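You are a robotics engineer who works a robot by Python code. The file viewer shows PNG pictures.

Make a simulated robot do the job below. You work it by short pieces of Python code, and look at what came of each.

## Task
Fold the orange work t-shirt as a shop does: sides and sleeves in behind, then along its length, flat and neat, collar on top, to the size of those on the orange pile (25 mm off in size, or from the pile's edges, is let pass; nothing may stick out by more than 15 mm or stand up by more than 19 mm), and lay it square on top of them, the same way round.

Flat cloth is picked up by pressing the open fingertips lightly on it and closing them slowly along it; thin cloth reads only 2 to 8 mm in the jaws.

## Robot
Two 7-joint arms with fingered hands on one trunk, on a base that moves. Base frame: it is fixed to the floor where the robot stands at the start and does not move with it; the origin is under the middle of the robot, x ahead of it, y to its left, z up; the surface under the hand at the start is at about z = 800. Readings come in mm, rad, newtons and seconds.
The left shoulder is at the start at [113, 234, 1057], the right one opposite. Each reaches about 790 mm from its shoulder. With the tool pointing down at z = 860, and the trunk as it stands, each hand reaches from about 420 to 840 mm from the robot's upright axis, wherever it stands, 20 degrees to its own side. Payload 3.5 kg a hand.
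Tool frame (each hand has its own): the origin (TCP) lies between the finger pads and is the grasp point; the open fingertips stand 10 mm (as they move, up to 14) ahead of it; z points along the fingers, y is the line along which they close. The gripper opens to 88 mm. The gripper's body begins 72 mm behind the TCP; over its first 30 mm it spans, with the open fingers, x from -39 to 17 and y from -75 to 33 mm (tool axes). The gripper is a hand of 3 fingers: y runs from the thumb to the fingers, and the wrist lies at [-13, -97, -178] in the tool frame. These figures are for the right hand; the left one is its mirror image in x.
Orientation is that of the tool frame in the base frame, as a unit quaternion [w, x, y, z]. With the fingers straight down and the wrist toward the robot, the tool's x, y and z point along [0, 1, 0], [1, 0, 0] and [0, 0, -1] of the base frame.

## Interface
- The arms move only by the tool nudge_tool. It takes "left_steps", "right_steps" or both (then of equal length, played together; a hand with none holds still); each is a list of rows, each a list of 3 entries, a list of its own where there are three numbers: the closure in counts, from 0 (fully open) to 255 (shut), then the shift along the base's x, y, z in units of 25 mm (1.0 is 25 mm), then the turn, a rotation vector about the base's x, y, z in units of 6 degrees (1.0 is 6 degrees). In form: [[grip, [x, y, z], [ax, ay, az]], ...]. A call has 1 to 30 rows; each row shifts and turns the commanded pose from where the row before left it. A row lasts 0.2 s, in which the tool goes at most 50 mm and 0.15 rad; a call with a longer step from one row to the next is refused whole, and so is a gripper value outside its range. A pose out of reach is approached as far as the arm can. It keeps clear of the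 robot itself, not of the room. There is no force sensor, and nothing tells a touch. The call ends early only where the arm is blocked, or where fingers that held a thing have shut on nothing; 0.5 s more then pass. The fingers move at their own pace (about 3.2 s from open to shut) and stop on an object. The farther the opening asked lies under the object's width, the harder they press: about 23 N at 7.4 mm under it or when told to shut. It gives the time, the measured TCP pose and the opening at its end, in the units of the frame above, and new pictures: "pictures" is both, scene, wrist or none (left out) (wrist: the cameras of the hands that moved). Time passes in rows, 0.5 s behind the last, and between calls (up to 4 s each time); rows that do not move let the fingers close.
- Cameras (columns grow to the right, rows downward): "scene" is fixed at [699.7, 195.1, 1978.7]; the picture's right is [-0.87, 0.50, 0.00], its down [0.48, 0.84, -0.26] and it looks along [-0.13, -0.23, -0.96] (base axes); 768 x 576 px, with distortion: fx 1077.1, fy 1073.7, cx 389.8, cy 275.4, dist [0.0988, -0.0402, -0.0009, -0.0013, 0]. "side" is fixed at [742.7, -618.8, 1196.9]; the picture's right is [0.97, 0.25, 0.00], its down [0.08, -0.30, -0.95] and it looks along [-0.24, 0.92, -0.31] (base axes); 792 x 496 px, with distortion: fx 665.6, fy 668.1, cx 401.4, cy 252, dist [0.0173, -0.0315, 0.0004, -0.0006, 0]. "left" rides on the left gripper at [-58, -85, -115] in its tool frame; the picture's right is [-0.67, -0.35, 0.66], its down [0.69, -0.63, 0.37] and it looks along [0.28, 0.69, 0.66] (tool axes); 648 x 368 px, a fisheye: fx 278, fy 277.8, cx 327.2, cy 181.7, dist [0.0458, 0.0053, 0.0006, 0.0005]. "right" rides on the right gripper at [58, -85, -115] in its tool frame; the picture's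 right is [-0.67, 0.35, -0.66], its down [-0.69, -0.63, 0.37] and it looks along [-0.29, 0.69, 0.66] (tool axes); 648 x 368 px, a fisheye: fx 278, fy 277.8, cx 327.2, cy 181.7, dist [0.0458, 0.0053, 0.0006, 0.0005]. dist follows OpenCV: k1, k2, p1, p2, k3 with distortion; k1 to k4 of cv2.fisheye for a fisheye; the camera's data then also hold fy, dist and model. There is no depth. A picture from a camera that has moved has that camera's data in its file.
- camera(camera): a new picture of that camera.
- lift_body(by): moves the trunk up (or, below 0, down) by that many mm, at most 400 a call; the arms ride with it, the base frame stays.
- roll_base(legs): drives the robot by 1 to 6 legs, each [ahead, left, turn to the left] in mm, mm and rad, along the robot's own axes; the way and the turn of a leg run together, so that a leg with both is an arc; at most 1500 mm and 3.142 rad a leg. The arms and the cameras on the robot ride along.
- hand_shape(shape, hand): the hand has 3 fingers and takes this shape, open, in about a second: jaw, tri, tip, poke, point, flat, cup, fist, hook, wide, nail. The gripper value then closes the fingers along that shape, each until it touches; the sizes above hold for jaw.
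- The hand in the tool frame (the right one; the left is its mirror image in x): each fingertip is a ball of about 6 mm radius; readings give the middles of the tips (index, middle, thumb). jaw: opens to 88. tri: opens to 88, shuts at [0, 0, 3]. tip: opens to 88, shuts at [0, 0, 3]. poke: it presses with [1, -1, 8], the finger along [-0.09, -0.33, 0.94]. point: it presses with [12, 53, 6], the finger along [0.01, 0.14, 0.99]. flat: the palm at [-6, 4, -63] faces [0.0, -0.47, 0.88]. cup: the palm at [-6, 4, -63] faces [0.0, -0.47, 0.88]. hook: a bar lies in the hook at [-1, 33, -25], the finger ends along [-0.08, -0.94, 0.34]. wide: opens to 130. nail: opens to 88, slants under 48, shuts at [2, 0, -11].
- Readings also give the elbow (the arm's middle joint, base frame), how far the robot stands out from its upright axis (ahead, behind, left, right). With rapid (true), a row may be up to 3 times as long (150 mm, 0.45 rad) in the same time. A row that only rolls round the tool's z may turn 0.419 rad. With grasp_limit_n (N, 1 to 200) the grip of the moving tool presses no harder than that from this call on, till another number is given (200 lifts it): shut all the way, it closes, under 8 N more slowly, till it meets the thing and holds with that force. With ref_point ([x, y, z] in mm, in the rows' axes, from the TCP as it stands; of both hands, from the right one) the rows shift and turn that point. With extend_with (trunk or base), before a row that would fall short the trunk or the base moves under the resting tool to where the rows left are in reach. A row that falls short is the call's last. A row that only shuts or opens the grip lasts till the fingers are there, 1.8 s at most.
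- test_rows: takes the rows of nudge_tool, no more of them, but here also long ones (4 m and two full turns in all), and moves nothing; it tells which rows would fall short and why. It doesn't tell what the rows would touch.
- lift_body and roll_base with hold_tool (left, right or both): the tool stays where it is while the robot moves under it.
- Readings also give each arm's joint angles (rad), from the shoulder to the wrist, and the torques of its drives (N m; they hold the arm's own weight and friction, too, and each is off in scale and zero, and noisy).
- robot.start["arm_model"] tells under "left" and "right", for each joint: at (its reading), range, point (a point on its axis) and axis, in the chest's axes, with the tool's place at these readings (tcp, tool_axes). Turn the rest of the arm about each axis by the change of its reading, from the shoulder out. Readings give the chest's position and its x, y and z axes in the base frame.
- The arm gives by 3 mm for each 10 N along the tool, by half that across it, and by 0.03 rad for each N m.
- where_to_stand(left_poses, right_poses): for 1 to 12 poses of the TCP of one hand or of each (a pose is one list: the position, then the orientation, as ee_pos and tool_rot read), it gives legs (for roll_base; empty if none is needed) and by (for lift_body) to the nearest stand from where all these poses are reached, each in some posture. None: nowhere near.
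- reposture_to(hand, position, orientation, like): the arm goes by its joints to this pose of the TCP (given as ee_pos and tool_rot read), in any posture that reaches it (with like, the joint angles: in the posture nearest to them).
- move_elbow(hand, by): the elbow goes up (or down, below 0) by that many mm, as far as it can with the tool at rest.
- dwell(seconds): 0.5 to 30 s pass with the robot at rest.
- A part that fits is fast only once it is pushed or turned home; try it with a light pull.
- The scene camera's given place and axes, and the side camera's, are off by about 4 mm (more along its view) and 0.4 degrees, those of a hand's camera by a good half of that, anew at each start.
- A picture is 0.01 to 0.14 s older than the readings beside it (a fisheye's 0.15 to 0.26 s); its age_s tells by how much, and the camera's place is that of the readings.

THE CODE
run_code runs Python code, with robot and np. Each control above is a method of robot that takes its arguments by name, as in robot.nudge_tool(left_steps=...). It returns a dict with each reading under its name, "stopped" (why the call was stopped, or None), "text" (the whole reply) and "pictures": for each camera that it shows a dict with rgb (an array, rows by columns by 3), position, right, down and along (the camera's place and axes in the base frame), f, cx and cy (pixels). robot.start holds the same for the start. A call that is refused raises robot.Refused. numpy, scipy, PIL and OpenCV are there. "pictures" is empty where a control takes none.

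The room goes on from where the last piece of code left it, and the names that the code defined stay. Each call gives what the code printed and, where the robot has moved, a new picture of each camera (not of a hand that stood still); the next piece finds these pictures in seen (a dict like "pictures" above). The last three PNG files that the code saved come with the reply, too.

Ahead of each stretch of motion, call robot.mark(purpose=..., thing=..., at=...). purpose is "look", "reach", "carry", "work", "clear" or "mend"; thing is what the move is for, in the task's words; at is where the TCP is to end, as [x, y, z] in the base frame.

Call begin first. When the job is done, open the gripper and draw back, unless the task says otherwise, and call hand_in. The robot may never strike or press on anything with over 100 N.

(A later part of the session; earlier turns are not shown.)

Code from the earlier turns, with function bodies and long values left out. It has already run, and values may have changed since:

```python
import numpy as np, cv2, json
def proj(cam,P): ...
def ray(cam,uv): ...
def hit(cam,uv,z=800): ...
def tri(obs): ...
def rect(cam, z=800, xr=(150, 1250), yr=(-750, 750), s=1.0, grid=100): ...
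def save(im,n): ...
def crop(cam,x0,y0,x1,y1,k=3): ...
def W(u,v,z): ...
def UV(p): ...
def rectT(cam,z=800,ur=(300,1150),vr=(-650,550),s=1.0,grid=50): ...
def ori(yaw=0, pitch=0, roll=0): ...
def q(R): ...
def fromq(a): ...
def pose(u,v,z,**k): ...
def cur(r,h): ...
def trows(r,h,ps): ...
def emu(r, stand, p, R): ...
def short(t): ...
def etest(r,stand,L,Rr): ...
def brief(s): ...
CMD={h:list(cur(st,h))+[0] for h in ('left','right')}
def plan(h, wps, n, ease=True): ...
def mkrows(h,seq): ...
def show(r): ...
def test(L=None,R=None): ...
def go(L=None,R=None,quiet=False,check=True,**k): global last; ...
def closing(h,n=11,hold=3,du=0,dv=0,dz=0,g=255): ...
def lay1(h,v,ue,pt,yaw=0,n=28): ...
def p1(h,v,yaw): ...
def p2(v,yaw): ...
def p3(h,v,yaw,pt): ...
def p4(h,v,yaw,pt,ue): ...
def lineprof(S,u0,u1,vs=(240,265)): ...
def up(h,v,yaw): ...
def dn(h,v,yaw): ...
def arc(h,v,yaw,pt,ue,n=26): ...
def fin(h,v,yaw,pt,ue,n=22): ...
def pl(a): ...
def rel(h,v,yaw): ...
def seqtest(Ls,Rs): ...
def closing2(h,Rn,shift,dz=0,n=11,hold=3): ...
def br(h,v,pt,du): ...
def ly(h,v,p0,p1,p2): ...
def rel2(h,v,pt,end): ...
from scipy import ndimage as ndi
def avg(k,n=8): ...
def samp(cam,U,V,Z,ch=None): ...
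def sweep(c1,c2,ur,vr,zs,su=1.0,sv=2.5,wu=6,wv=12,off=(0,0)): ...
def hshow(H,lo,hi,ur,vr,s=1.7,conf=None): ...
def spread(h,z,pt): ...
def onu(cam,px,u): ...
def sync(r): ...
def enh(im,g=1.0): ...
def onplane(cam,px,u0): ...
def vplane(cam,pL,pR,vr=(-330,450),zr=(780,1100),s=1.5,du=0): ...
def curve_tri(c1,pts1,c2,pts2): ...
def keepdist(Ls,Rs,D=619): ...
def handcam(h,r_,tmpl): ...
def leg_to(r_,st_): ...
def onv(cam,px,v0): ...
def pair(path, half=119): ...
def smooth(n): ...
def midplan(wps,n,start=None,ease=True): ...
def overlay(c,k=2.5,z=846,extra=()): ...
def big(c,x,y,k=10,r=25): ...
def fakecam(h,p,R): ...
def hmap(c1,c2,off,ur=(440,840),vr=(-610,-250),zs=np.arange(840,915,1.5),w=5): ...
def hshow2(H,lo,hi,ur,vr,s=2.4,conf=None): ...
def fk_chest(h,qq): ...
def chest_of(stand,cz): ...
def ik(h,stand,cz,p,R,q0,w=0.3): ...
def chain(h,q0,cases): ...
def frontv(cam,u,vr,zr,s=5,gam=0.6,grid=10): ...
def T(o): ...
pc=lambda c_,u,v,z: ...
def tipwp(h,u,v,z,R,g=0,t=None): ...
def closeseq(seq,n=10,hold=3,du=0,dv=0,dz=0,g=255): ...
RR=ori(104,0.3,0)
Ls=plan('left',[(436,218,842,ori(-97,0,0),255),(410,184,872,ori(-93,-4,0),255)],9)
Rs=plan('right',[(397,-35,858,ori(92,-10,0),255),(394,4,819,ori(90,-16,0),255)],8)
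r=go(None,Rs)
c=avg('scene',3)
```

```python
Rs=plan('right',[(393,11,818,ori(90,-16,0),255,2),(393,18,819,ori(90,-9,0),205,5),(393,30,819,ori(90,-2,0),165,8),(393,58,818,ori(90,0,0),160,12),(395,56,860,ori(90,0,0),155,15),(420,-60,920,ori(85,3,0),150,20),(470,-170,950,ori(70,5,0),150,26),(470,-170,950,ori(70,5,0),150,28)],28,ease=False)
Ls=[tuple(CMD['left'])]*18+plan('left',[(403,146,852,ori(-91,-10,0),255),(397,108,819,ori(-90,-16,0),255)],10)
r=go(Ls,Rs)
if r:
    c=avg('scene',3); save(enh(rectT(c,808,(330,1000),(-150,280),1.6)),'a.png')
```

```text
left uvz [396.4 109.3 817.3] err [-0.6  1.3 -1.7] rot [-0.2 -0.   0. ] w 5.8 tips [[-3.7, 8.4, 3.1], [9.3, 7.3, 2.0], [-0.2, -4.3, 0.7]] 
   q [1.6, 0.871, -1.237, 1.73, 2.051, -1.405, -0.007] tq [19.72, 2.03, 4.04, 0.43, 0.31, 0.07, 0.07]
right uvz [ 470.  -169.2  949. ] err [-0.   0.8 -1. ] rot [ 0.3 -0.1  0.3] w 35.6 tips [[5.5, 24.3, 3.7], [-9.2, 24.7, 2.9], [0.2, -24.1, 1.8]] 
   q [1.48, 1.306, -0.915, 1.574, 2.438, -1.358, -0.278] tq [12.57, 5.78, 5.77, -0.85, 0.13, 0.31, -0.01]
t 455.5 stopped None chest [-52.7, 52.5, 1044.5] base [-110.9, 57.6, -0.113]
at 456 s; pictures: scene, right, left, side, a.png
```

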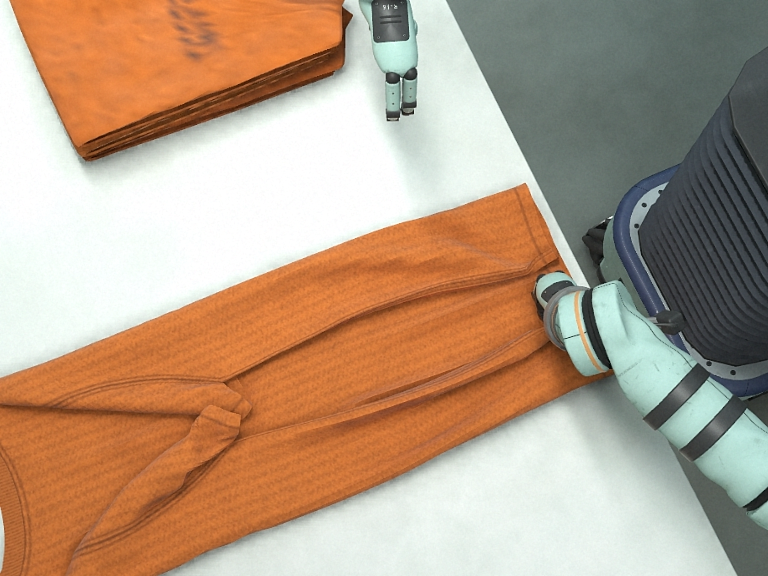

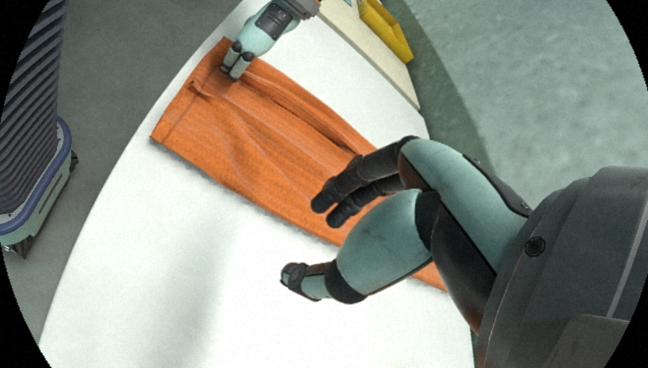

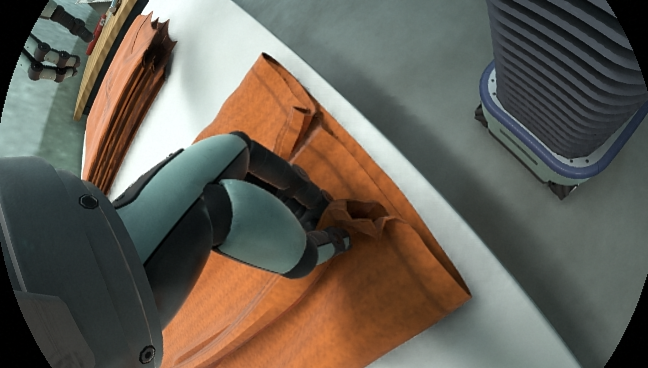

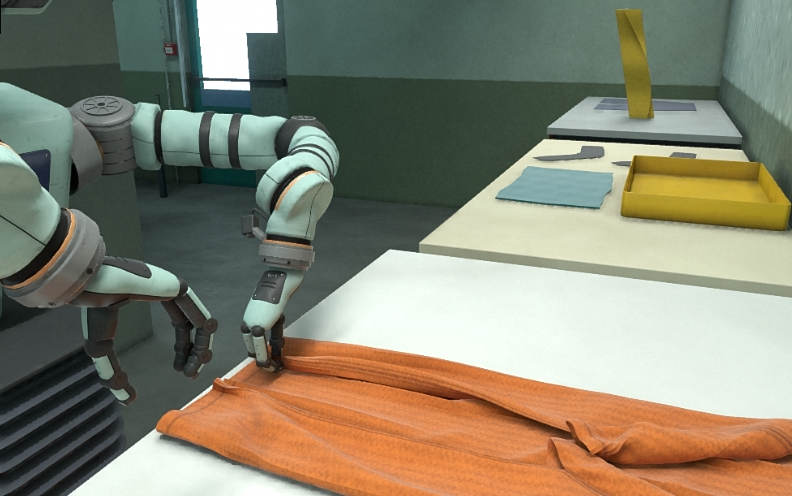

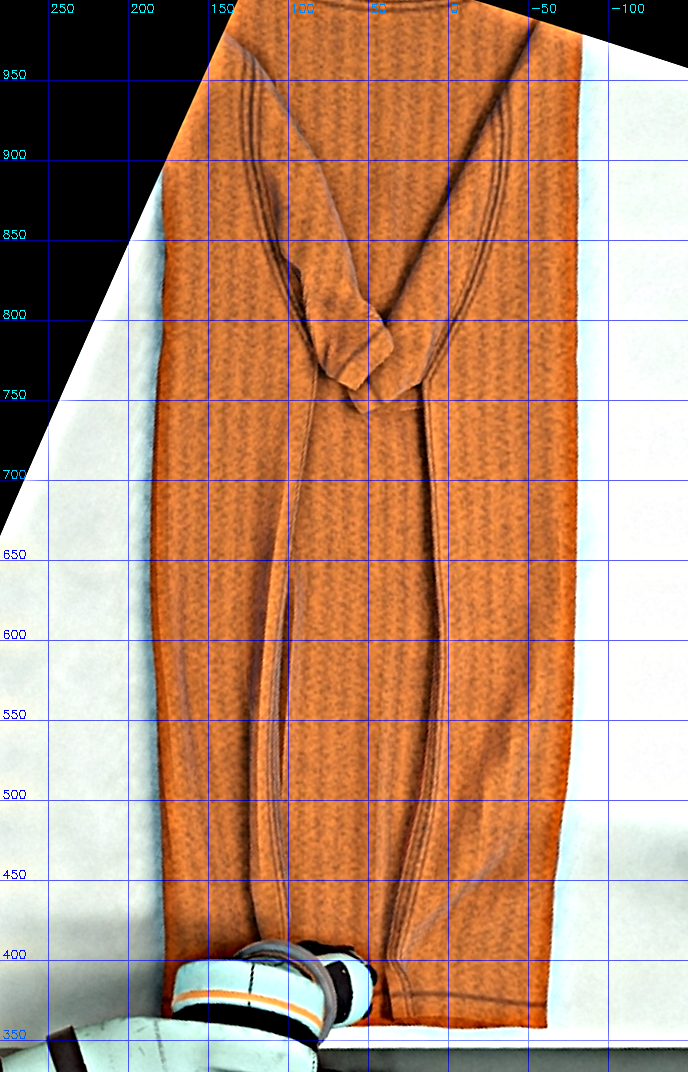

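```python
Ls=plan('left',[(397,105,820,ori(-90,-9,0),205,3),(397,94,821,ori(-90,-2,0),165,6),(397,80,822,ori(-90,0,0),160,9),(399,82,862,ori(-90,0,0),155,12),(425,180,920,ori(-85,3,0),150,17),(470,275,950,ori(-70,5,0),150,23)],23,ease=False)
robot.mark(purpose='clear',thing='orange work t-shirt',at=Ls[-1][0].tolist())
r=go(Ls,None)
if r:
    c=avg('scene',8); sd=avg('side',8); cl=avg('left',4); cr=avg('right',4); V4=(cl,cr,c,sd)
    save(enh(rectT(c,808,(330,1060),(-150,280),1.5)),'a.png')
    save(enh(crop(sd,130,310,792,496,2.2)),'b.png')
```

```text
left uvz [469.7 275.3 948.4] err [-0.3  0.3 -1.6] rot [ 0.   0.2 -0.2] w 35.9 tips [[-4.7, 24.5, 2.6], [10.2, 23.3, 3.2], [-0.3, -25.1, 1.8]] 
   q [1.461, 1.318, -0.892, 1.559, 2.457, -1.391, -0.291] tq [16.78, 3.86, 4.27, 0.21, 0.34, 0.22, 0.02]
right uvz [ 469.5 -168.7  948.9] err [-0.5  1.3 -1.1] rot [ 0.3 -0.1  0.3] w 35.6 tips [[5.5, 24.3, 3.7], [-9.2, 24.7, 2.9], [0.2, -24.1, 1.8]] 
   q [1.482, 1.307, -0.915, 1.578, 2.438, -1.358, -0.276] tq [12.76, 5.59, 5.83, -1.34, 0.13, 0.29, -0.01]
t 461.3 stopped None chest [-52.4, 53.1, 1043.9] base [-110.9, 57.6, -0.113]
at 461 s; pictures: scene, left, side, a.png, b.png
```

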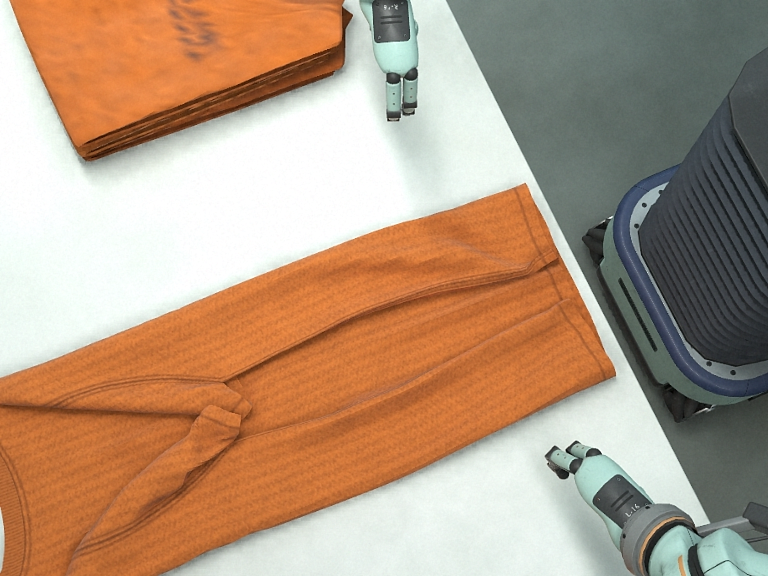

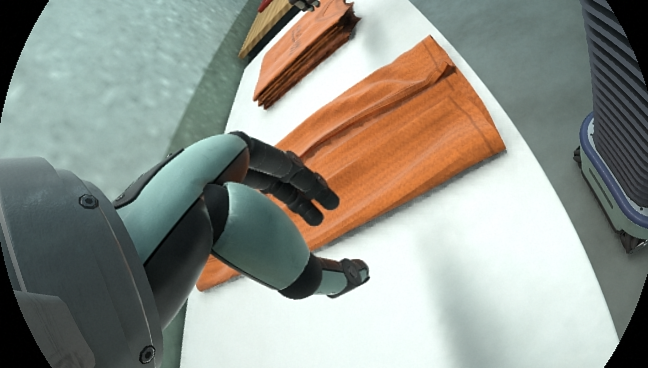

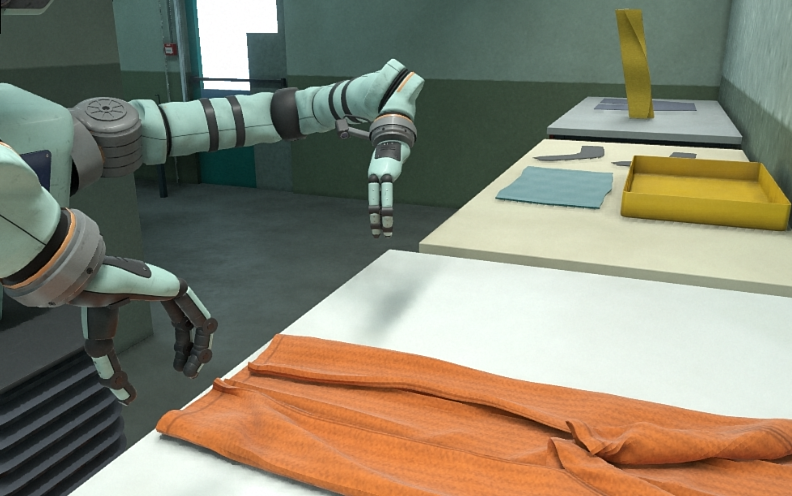

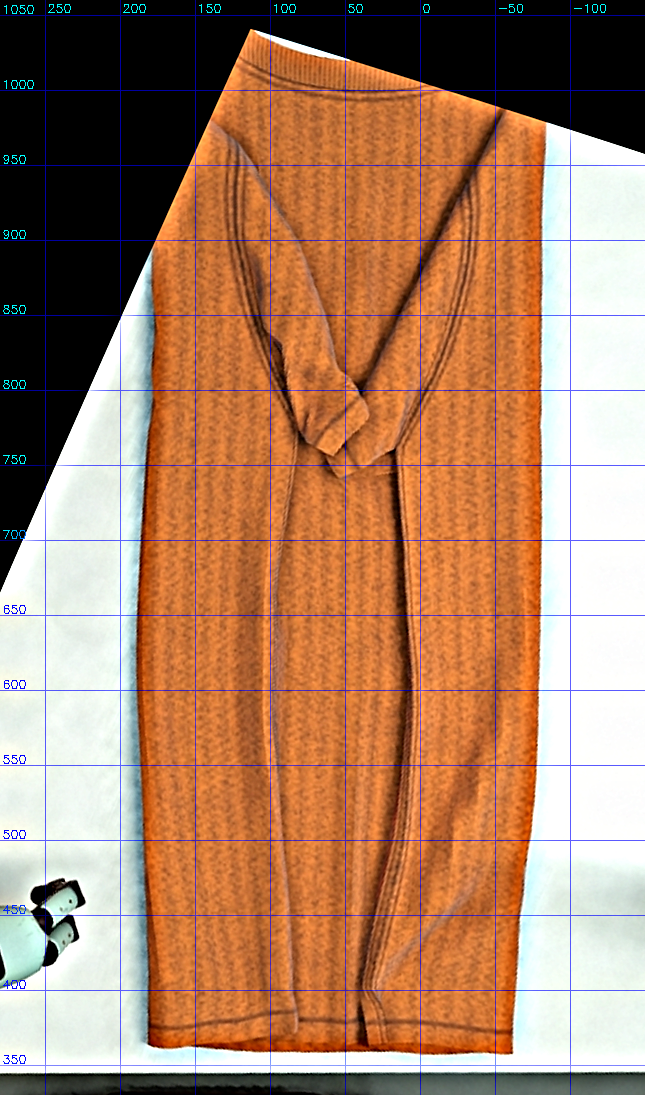

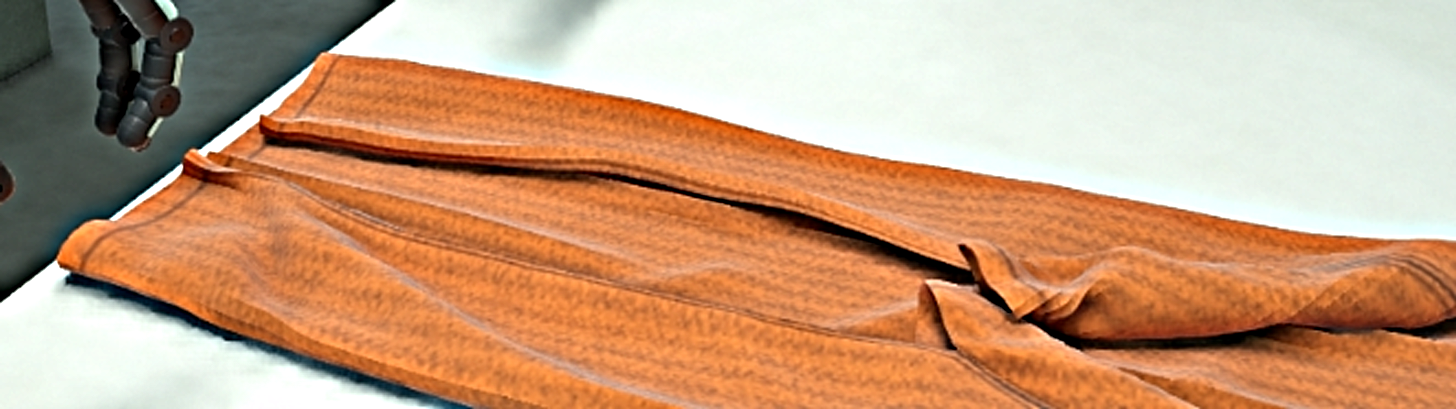

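```python
def hmapS(c,sd,ur=(350,1000),vr=(-100,200),zs=np.arange(796,850,1.0)):
    S=sweep(c,sd,ur,vr,zs,su=1.0,sv=2.2,wu=7,wv=7,off=(-5,0))
    return zs[S.argmax(0)],S.max(0)
H0,C0=hmapS(c,sd)
save(hshow2(H0,800,840,(350,1000),(-100,200),s=1.7,conf=C0<0.4),'a.png')
```

```text
at 461 s; pictures: a.png
```

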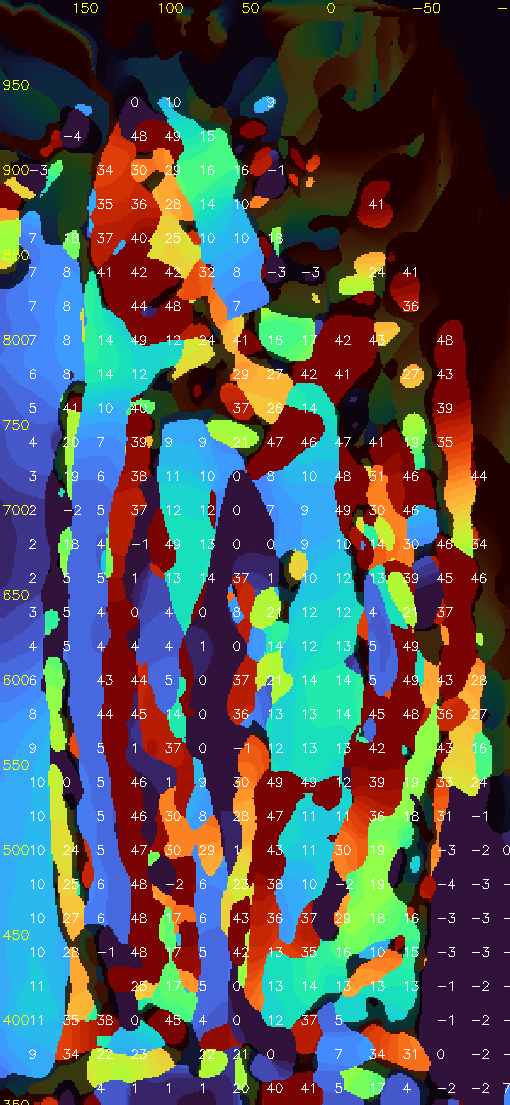

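```python
def sweep2(c1,c2,ur,vr,zs,off=(0,0),su=0.8,sv=2.0,hp=3.5,wu=9,wv=5):
    us=np.arange(ur[1],ur[0],-1.);vs=np.arange(vr[1],vr[0],-1.);V,U=np.meshgrid(vs,us)
    def bp(a):
        a=ndi.gaussian_filter(a,(su,sv)); a=a-ndi.gaussian_filter1d(a,hp,axis=0)
        s=np.sqrt(ndi.gaussian_filter(a*a,3)+1e-5); return a/s
    out=[]
    f=lambda x:ndi.gaussian_filter(x,(wu,wv))
    for z in zs:
        Z=np.full_like(U,z);a=bp(samp(c1,U,V,Z));b=bp(samp(c2,U+off[0],V+off[1],Z))
        out.append(f(a*b)/np.sqrt(f(a*a)*f(b*b)+1e-12))
    return np.array(out)
def sgm(S,P1=0.02,P2=0.35):
    C=(1-S).astype(np.float32); tot=np.zeros_like(C); n=C.shape[0]
    D=np.minimum(P1*np.abs(np.arange(n)[:,None]-np.arange(n)[None,:]),P2).astype(np.float32)*6
    for ax in (1,2):
        for rev in (False,True):
            X=np.moveaxis(C,ax,0); X=X[::-1] if rev else X; L=np.empty_like(X); L[0]=X[0]
            for i in range(1,len(X)):
                p=L[i-1]; m=(p[None,:,:]+D[:,:,None]).min(1); L[i]=X[i]+m-p.min(0)
            L=L[::-1] if rev else L; tot+=np.moveaxis(L,0,ax)
    return tot.argmin(0)
zs=np.arange(796,846,1.0)
for du in (-7,-6,-5,-4,-3):
    S=sweep2(c,sd,(420,720),(-60,170),zs[::2],off=(du,0)); print(du,S.max(0).mean().round(3))
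def hmap2(c1,c2,ur,vr,zs,off,**k):
    S=sweep2(c1,c2,ur,vr,zs,off=off,**k); kk=sgm(S); I,J=np.indices(kk.shape); return zs[kk],S[kk,I,J]
H0,C0=hmap2(c,sd,(350,1000),(-100,200),zs,(-5,0))
save(hshow2(H0,800,840,(350,1000),(-100,200),s=1.7,conf=C0<0.2),'a.png')
```

```text
-7 0.361
-6 0.466
-5 0.475
-4 0.358
-3 0.302
at 461 s; pictures: a.png
```

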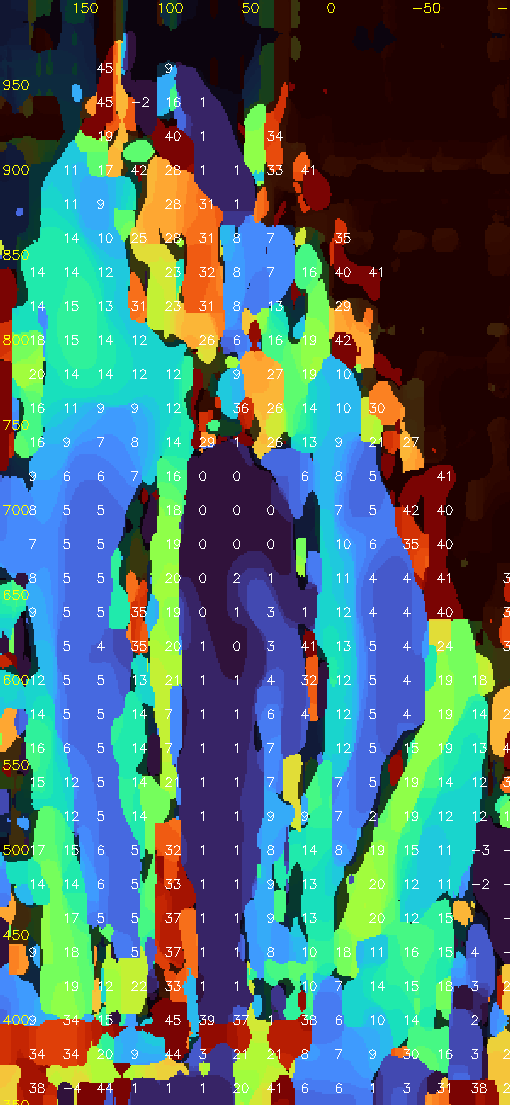

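```python
R0p=ori(0,0,0)
Rs=plan('right',[(425,-75,880,ori(20,0,0),110,8),(410,-55,838,R0p,110,12),(410,-55,808,R0p,110,15)],15,ease=False)
Ls=plan('left',[(425,195,880,ori(-20,0,0),110,8),(410,172,838,R0p,110,12),(410,172,808,R0p,110,15)],15,ease=False)
Rs+=[Rs[-1]]*2; Ls+=[Ls[-1]]*2
robot.mark(purpose='work',thing='orange work t-shirt: press the side folds flat',at=Rs[-1][0].tolist())
r=go(Ls,Rs)
```

```text
left uvz [409.  172.  811.8] err [-1.   0.   3.8] rot [-0.3  0.   0. ] w 49.0 tips [[-5.4, 30.9, 3.0], [8.9, 30.6, 3.0], [-0.6, -30.8, 1.9]] 
   q [1.574, 1.07, -1.374, 2.149, 1.281, -1.604, 2.047] tq [9.42, 1.95, 0.83, 0.09, 1.11, -0.02, -0.13]
right uvz [408.6 -53.1 812.2] err [-1.4  1.9  4.2] rot [ 0.2 -0.4  0.2] w 49.2 tips [[4.6, 30.4, 2.2], [-9.2, 30.6, 2.8], [0.3, -31.2, 1.8]] 
   q [1.63, 0.991, -1.419, 2.122, 1.293, -1.637, 2.117] tq [7.88, 3.02, 0.82, -0.78, 0.82, 0.23, -0.12]
t 465.2 stopped None chest [-56.2, 53.4, 1045.0] base [-111.0, 57.6, -0.113]
at 465 s; pictures: scene, right, left, side
```

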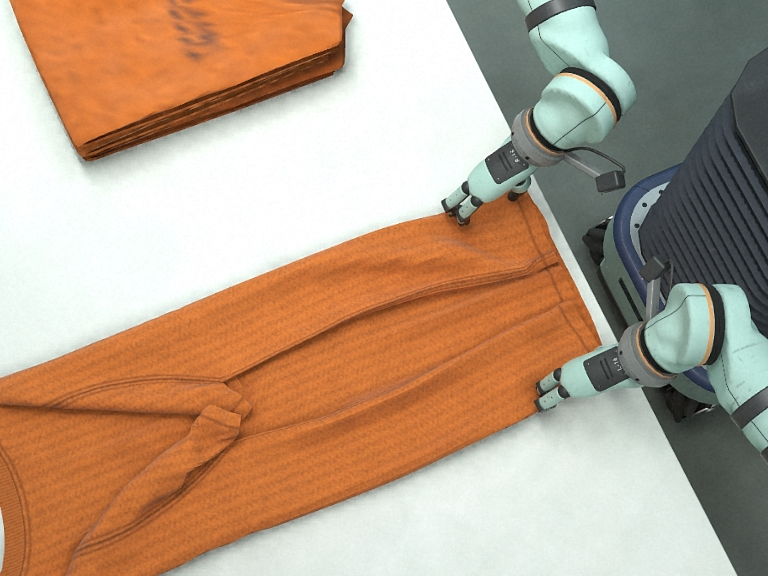

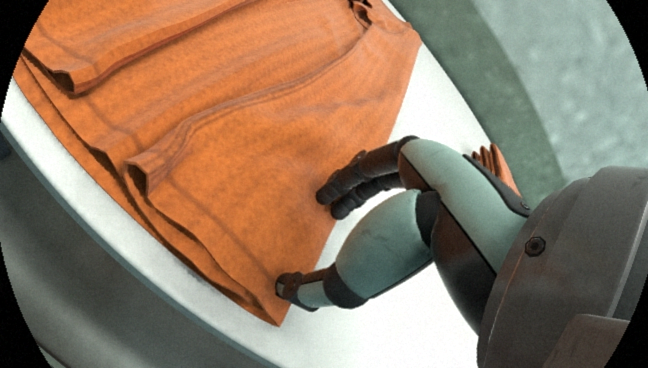

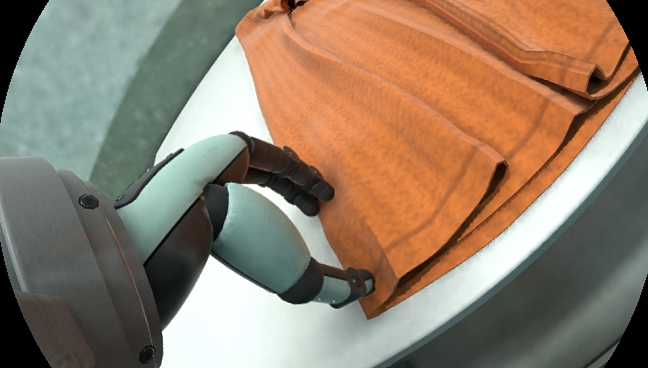

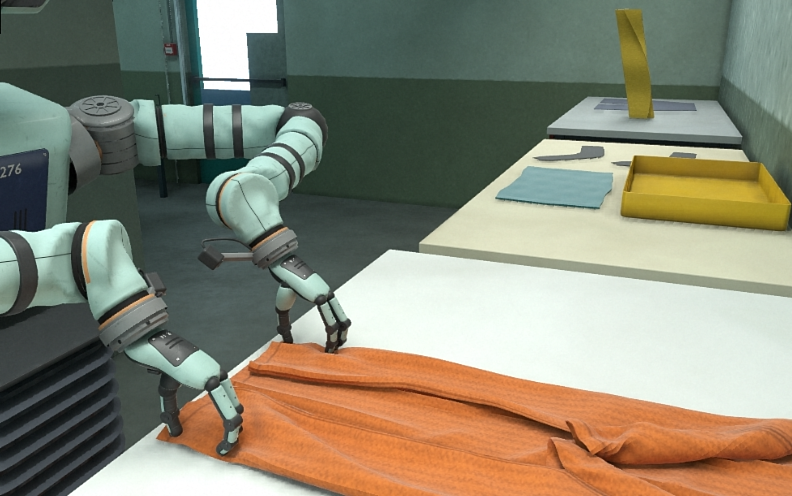

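```python
Rs=plan('right',[(412,-55,835,R0p,110,2),(470,-60,860,R0p,110,5),(545,-66,850,R0p,110,8)],8,ease=False)
Ls=plan('left',[(412,172,835,R0p,110,2),(470,175,860,R0p,110,5),(545,177,850,R0p,110,8)],8,ease=False)
r=go(Ls,Rs)
sd2=avg('side',4); c2=avg('scene',4)
save(np.vstack([enh(crop(x,140,315,400,470,4)) for x in (sd,sd2)]),'a.png')
```

```text
left uvz [545.  177.7 848.1] err [-0.   0.7 -1.9] rot [-0.2  0.  -0.1] w 49.7 tips [[-5.4, 30.9, 3.0], [8.9, 30.6, 3.0], [0.3, -32.4, 2.8]] 
   q [1.642, 0.923, -1.269, 1.593, 1.386, -1.417, 1.557] tq [19.84, 2.7, 4.2, 0.26, -0.29, 0.05, 0.08]
right uvz [544.7 -64.6 849.3] err [-0.3  1.4 -0.7] rot [0.2 0.2 0.2] w 49.2 tips [[4.6, 30.4, 2.2], [-9.2, 30.6, 2.8], [0.3, -31.2, 1.8]] 
   q [1.679, 0.88, -1.302, 1.571, 1.396, -1.428, 1.592] tq [15.14, 4.49, 5.66, -0.97, -0.39, 0.05, 0.06]
t 467.3 stopped None chest [-51.6, 53.1, 1044.4] base [-110.9, 57.6, -0.113]
at 467 s; pictures: scene, right, left, side, a.png
```

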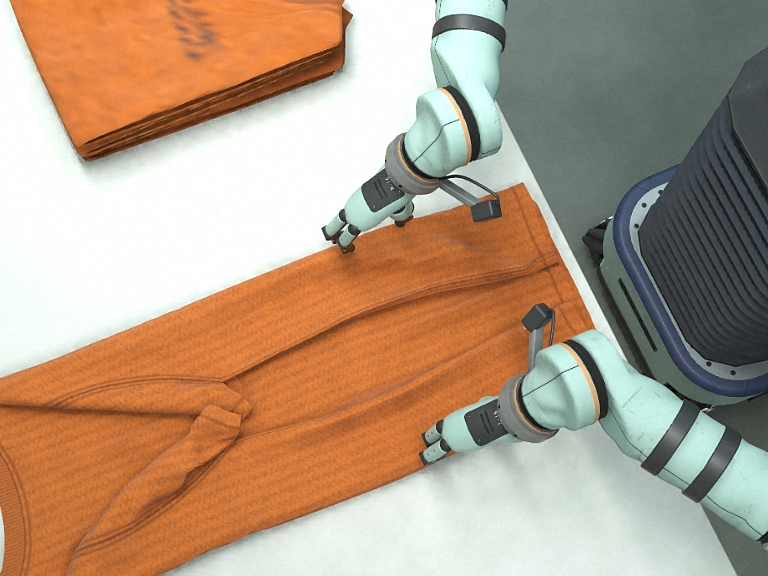

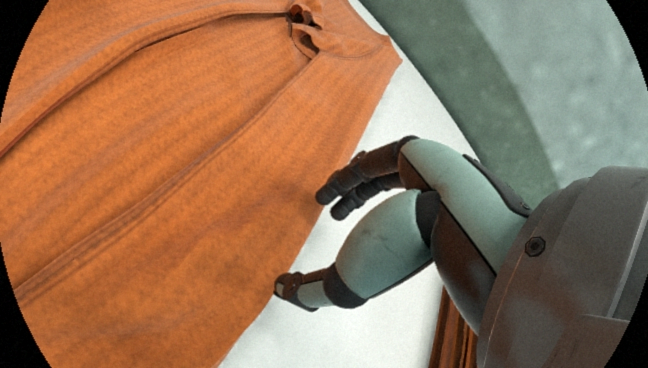

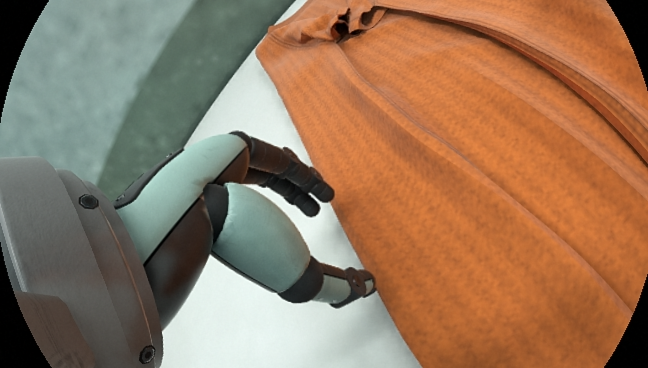

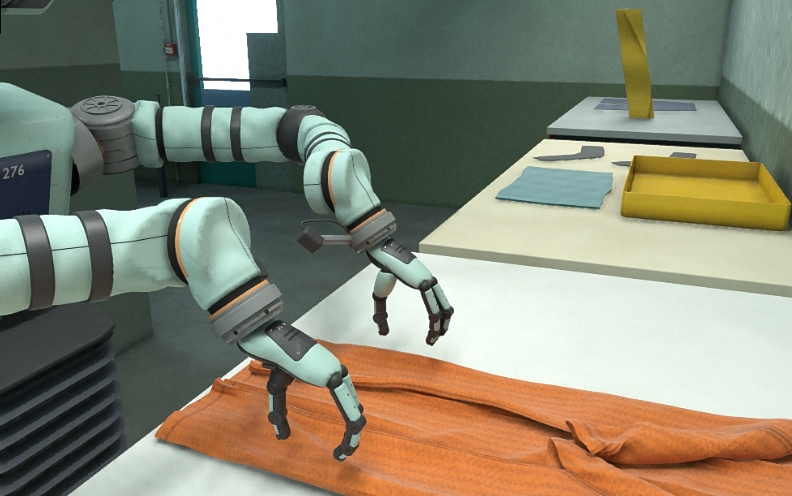

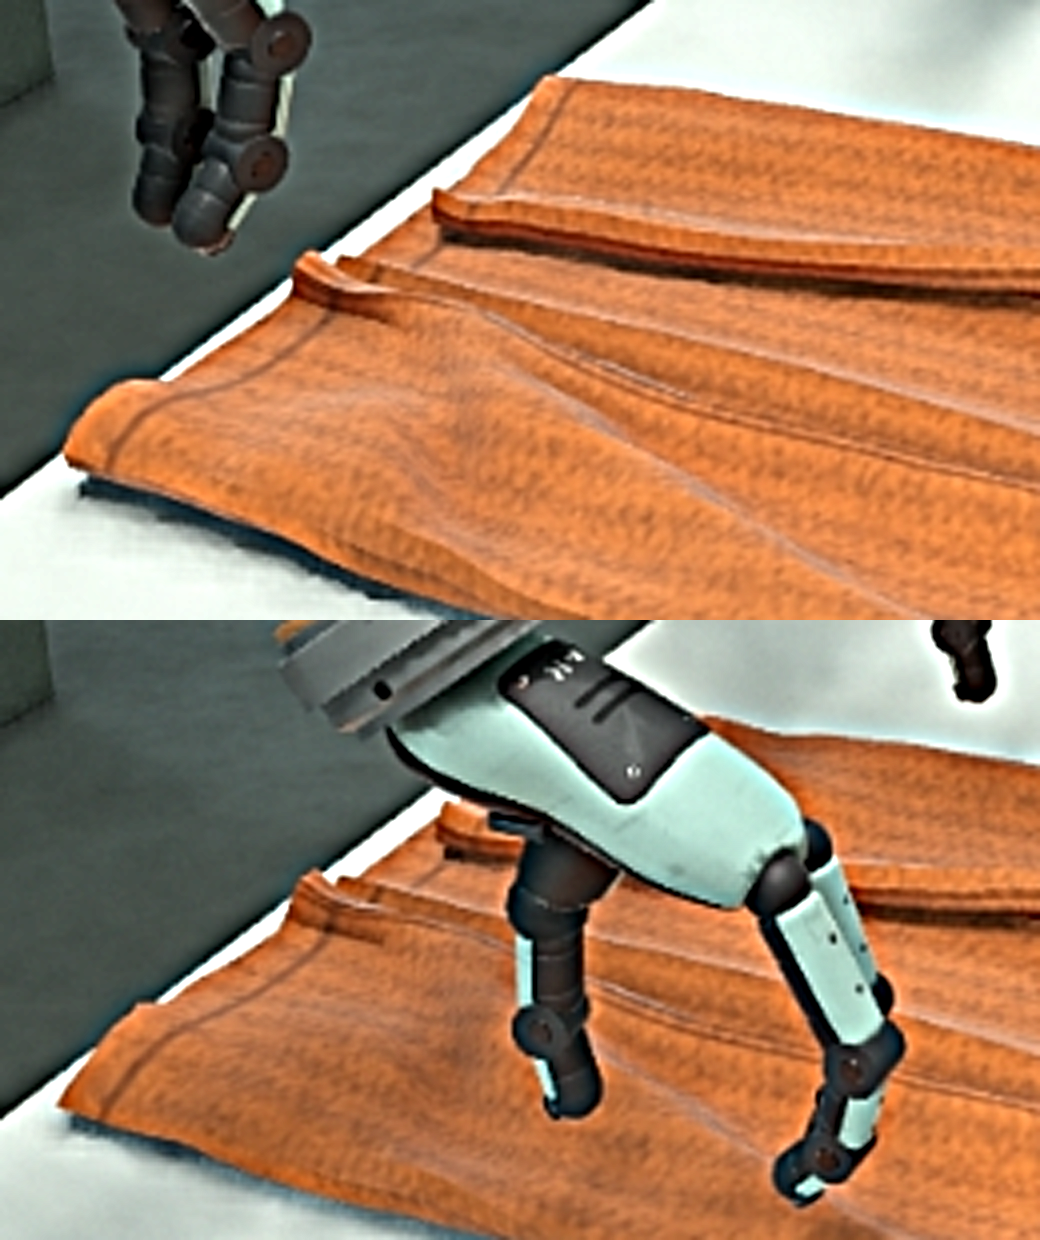

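```python
def pat(h,pts,R,g=110,zt=836,zb=808,first_down=True):
    # pts: list of (u,v); hop from one to the next
    out=[]; p0=UV(CMD[h][0])
    for i,(u,v) in enumerate(pts):
        if i>0:
            a=np.array(pts[i-1]);b=np.array([u,v])
            for f_,z_ in ((0.0,zb+16),(0.15,zt),(0.5,zt+6),(0.85,zt+2)): out.append((W(*(a+(b-a)*f_),z_),R,g))
        for z_ in (zt-6,zb+9,zb,zb): out.append((W(u,v,z_),R,g))
    return out
Rs=pat('right',[(535,-68),(660,-73)],R0p); Ls=pat('left',[(535,177),(660,178)],R0p)
for f_ in np.r_[0,smooth(10)]:
    Rs.append((W(660-115*f_,-73,810),R0p,110)); Ls.append((W(660-115*f_,178,810),R0p,110))
r=go(Ls,Rs)
```

```text
left uvz [545.1 178.4 811.7] err [0.1 0.4 1.7] rot [-0.2 -0.1 -0.1] w 49.0 tips [[-5.6, 31.0, 2.7], [8.9, 30.6, 3.0], [0.8, -31.9, 2.1]] 
   q [1.583, 0.894, -1.293, 1.567, 1.295, -1.351, 1.559] tq [15.89, 1.65, 2.66, 1.23, 0.39, 0.06, 0.04]
right uvz [544.7 -71.2 812. ] err [-0.3  1.8  2. ] rot [ 0.1 -0.3  0. ] w 48.5 tips [[5.0, 30.0, 2.9], [-9.2, 30.6, 2.8], [0.6, -31.8, 2.4]] 
   q [1.607, 0.866, -1.319, 1.559, 1.297, -1.353, 1.59] tq [11.41, 3.25, 3.05, 0.08, 0.38, -0.1, -0.05]
t 472.3 stopped None chest [-53.6, 53.3, 1044.4] base [-111.0, 57.6, -0.113]
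at 472 s; pictures: scene, right, left, side
```

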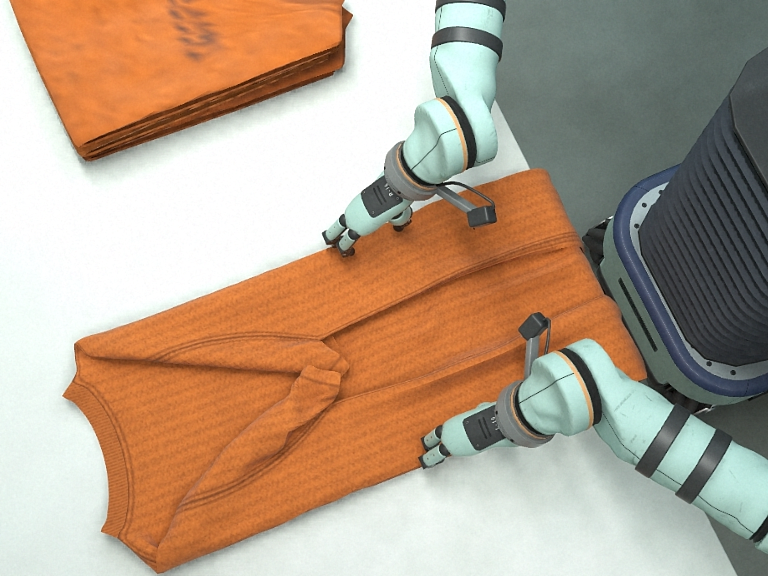

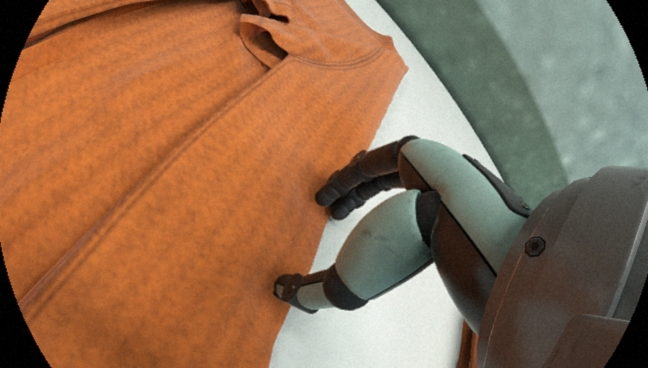

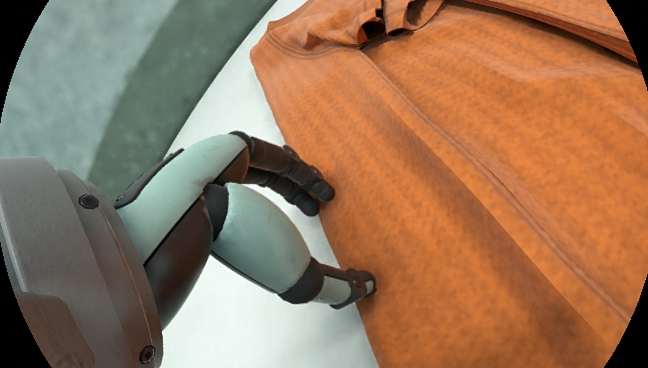

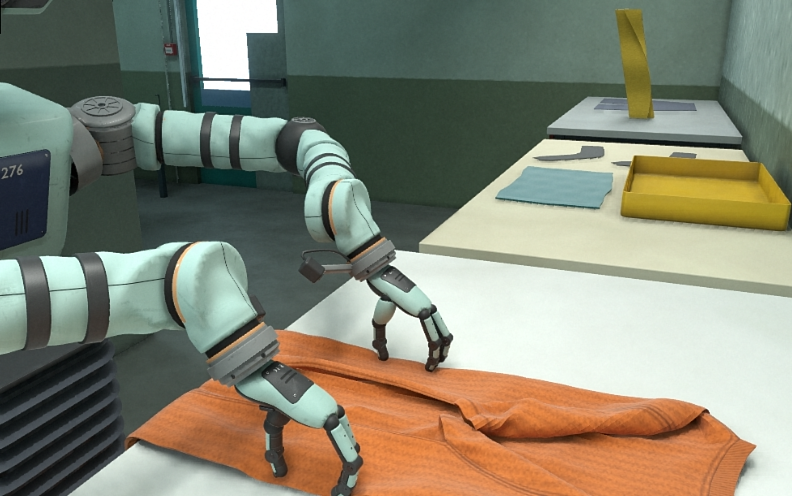

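```python
Rs=plan('right',[(547,-73,840,R0p,110,2),(560,-78,880,R0p,110,5)],5,ease=False)
Ls=plan('left',[(547,178,840,R0p,110,2),(560,183,880,R0p,110,5)],5,ease=False)
r=go(Ls,Rs,quiet=True)
c=avg('scene',8); sd=avg('side',8); cl=avg('left',4); cr=avg('right',4); V5=(cl,cr,c,sd)
save(enh(rectT(c,810,(600,970),(-120,220),3,grid=20)),'a.png')
save(enh(crop(sd,420,360,792,496,3.8)),'b.png')
H0,C0=hmap2(c,sd,(600,970),(-110,210),zs,(-5.5,0))
save(hshow2(H0,800,840,(600,970),(-110,210),s=2.6,conf=C0<0.2),'c.png')
```

```text
at 476 s; pictures: scene, right, left, side, a.png, b.png, c.png
```

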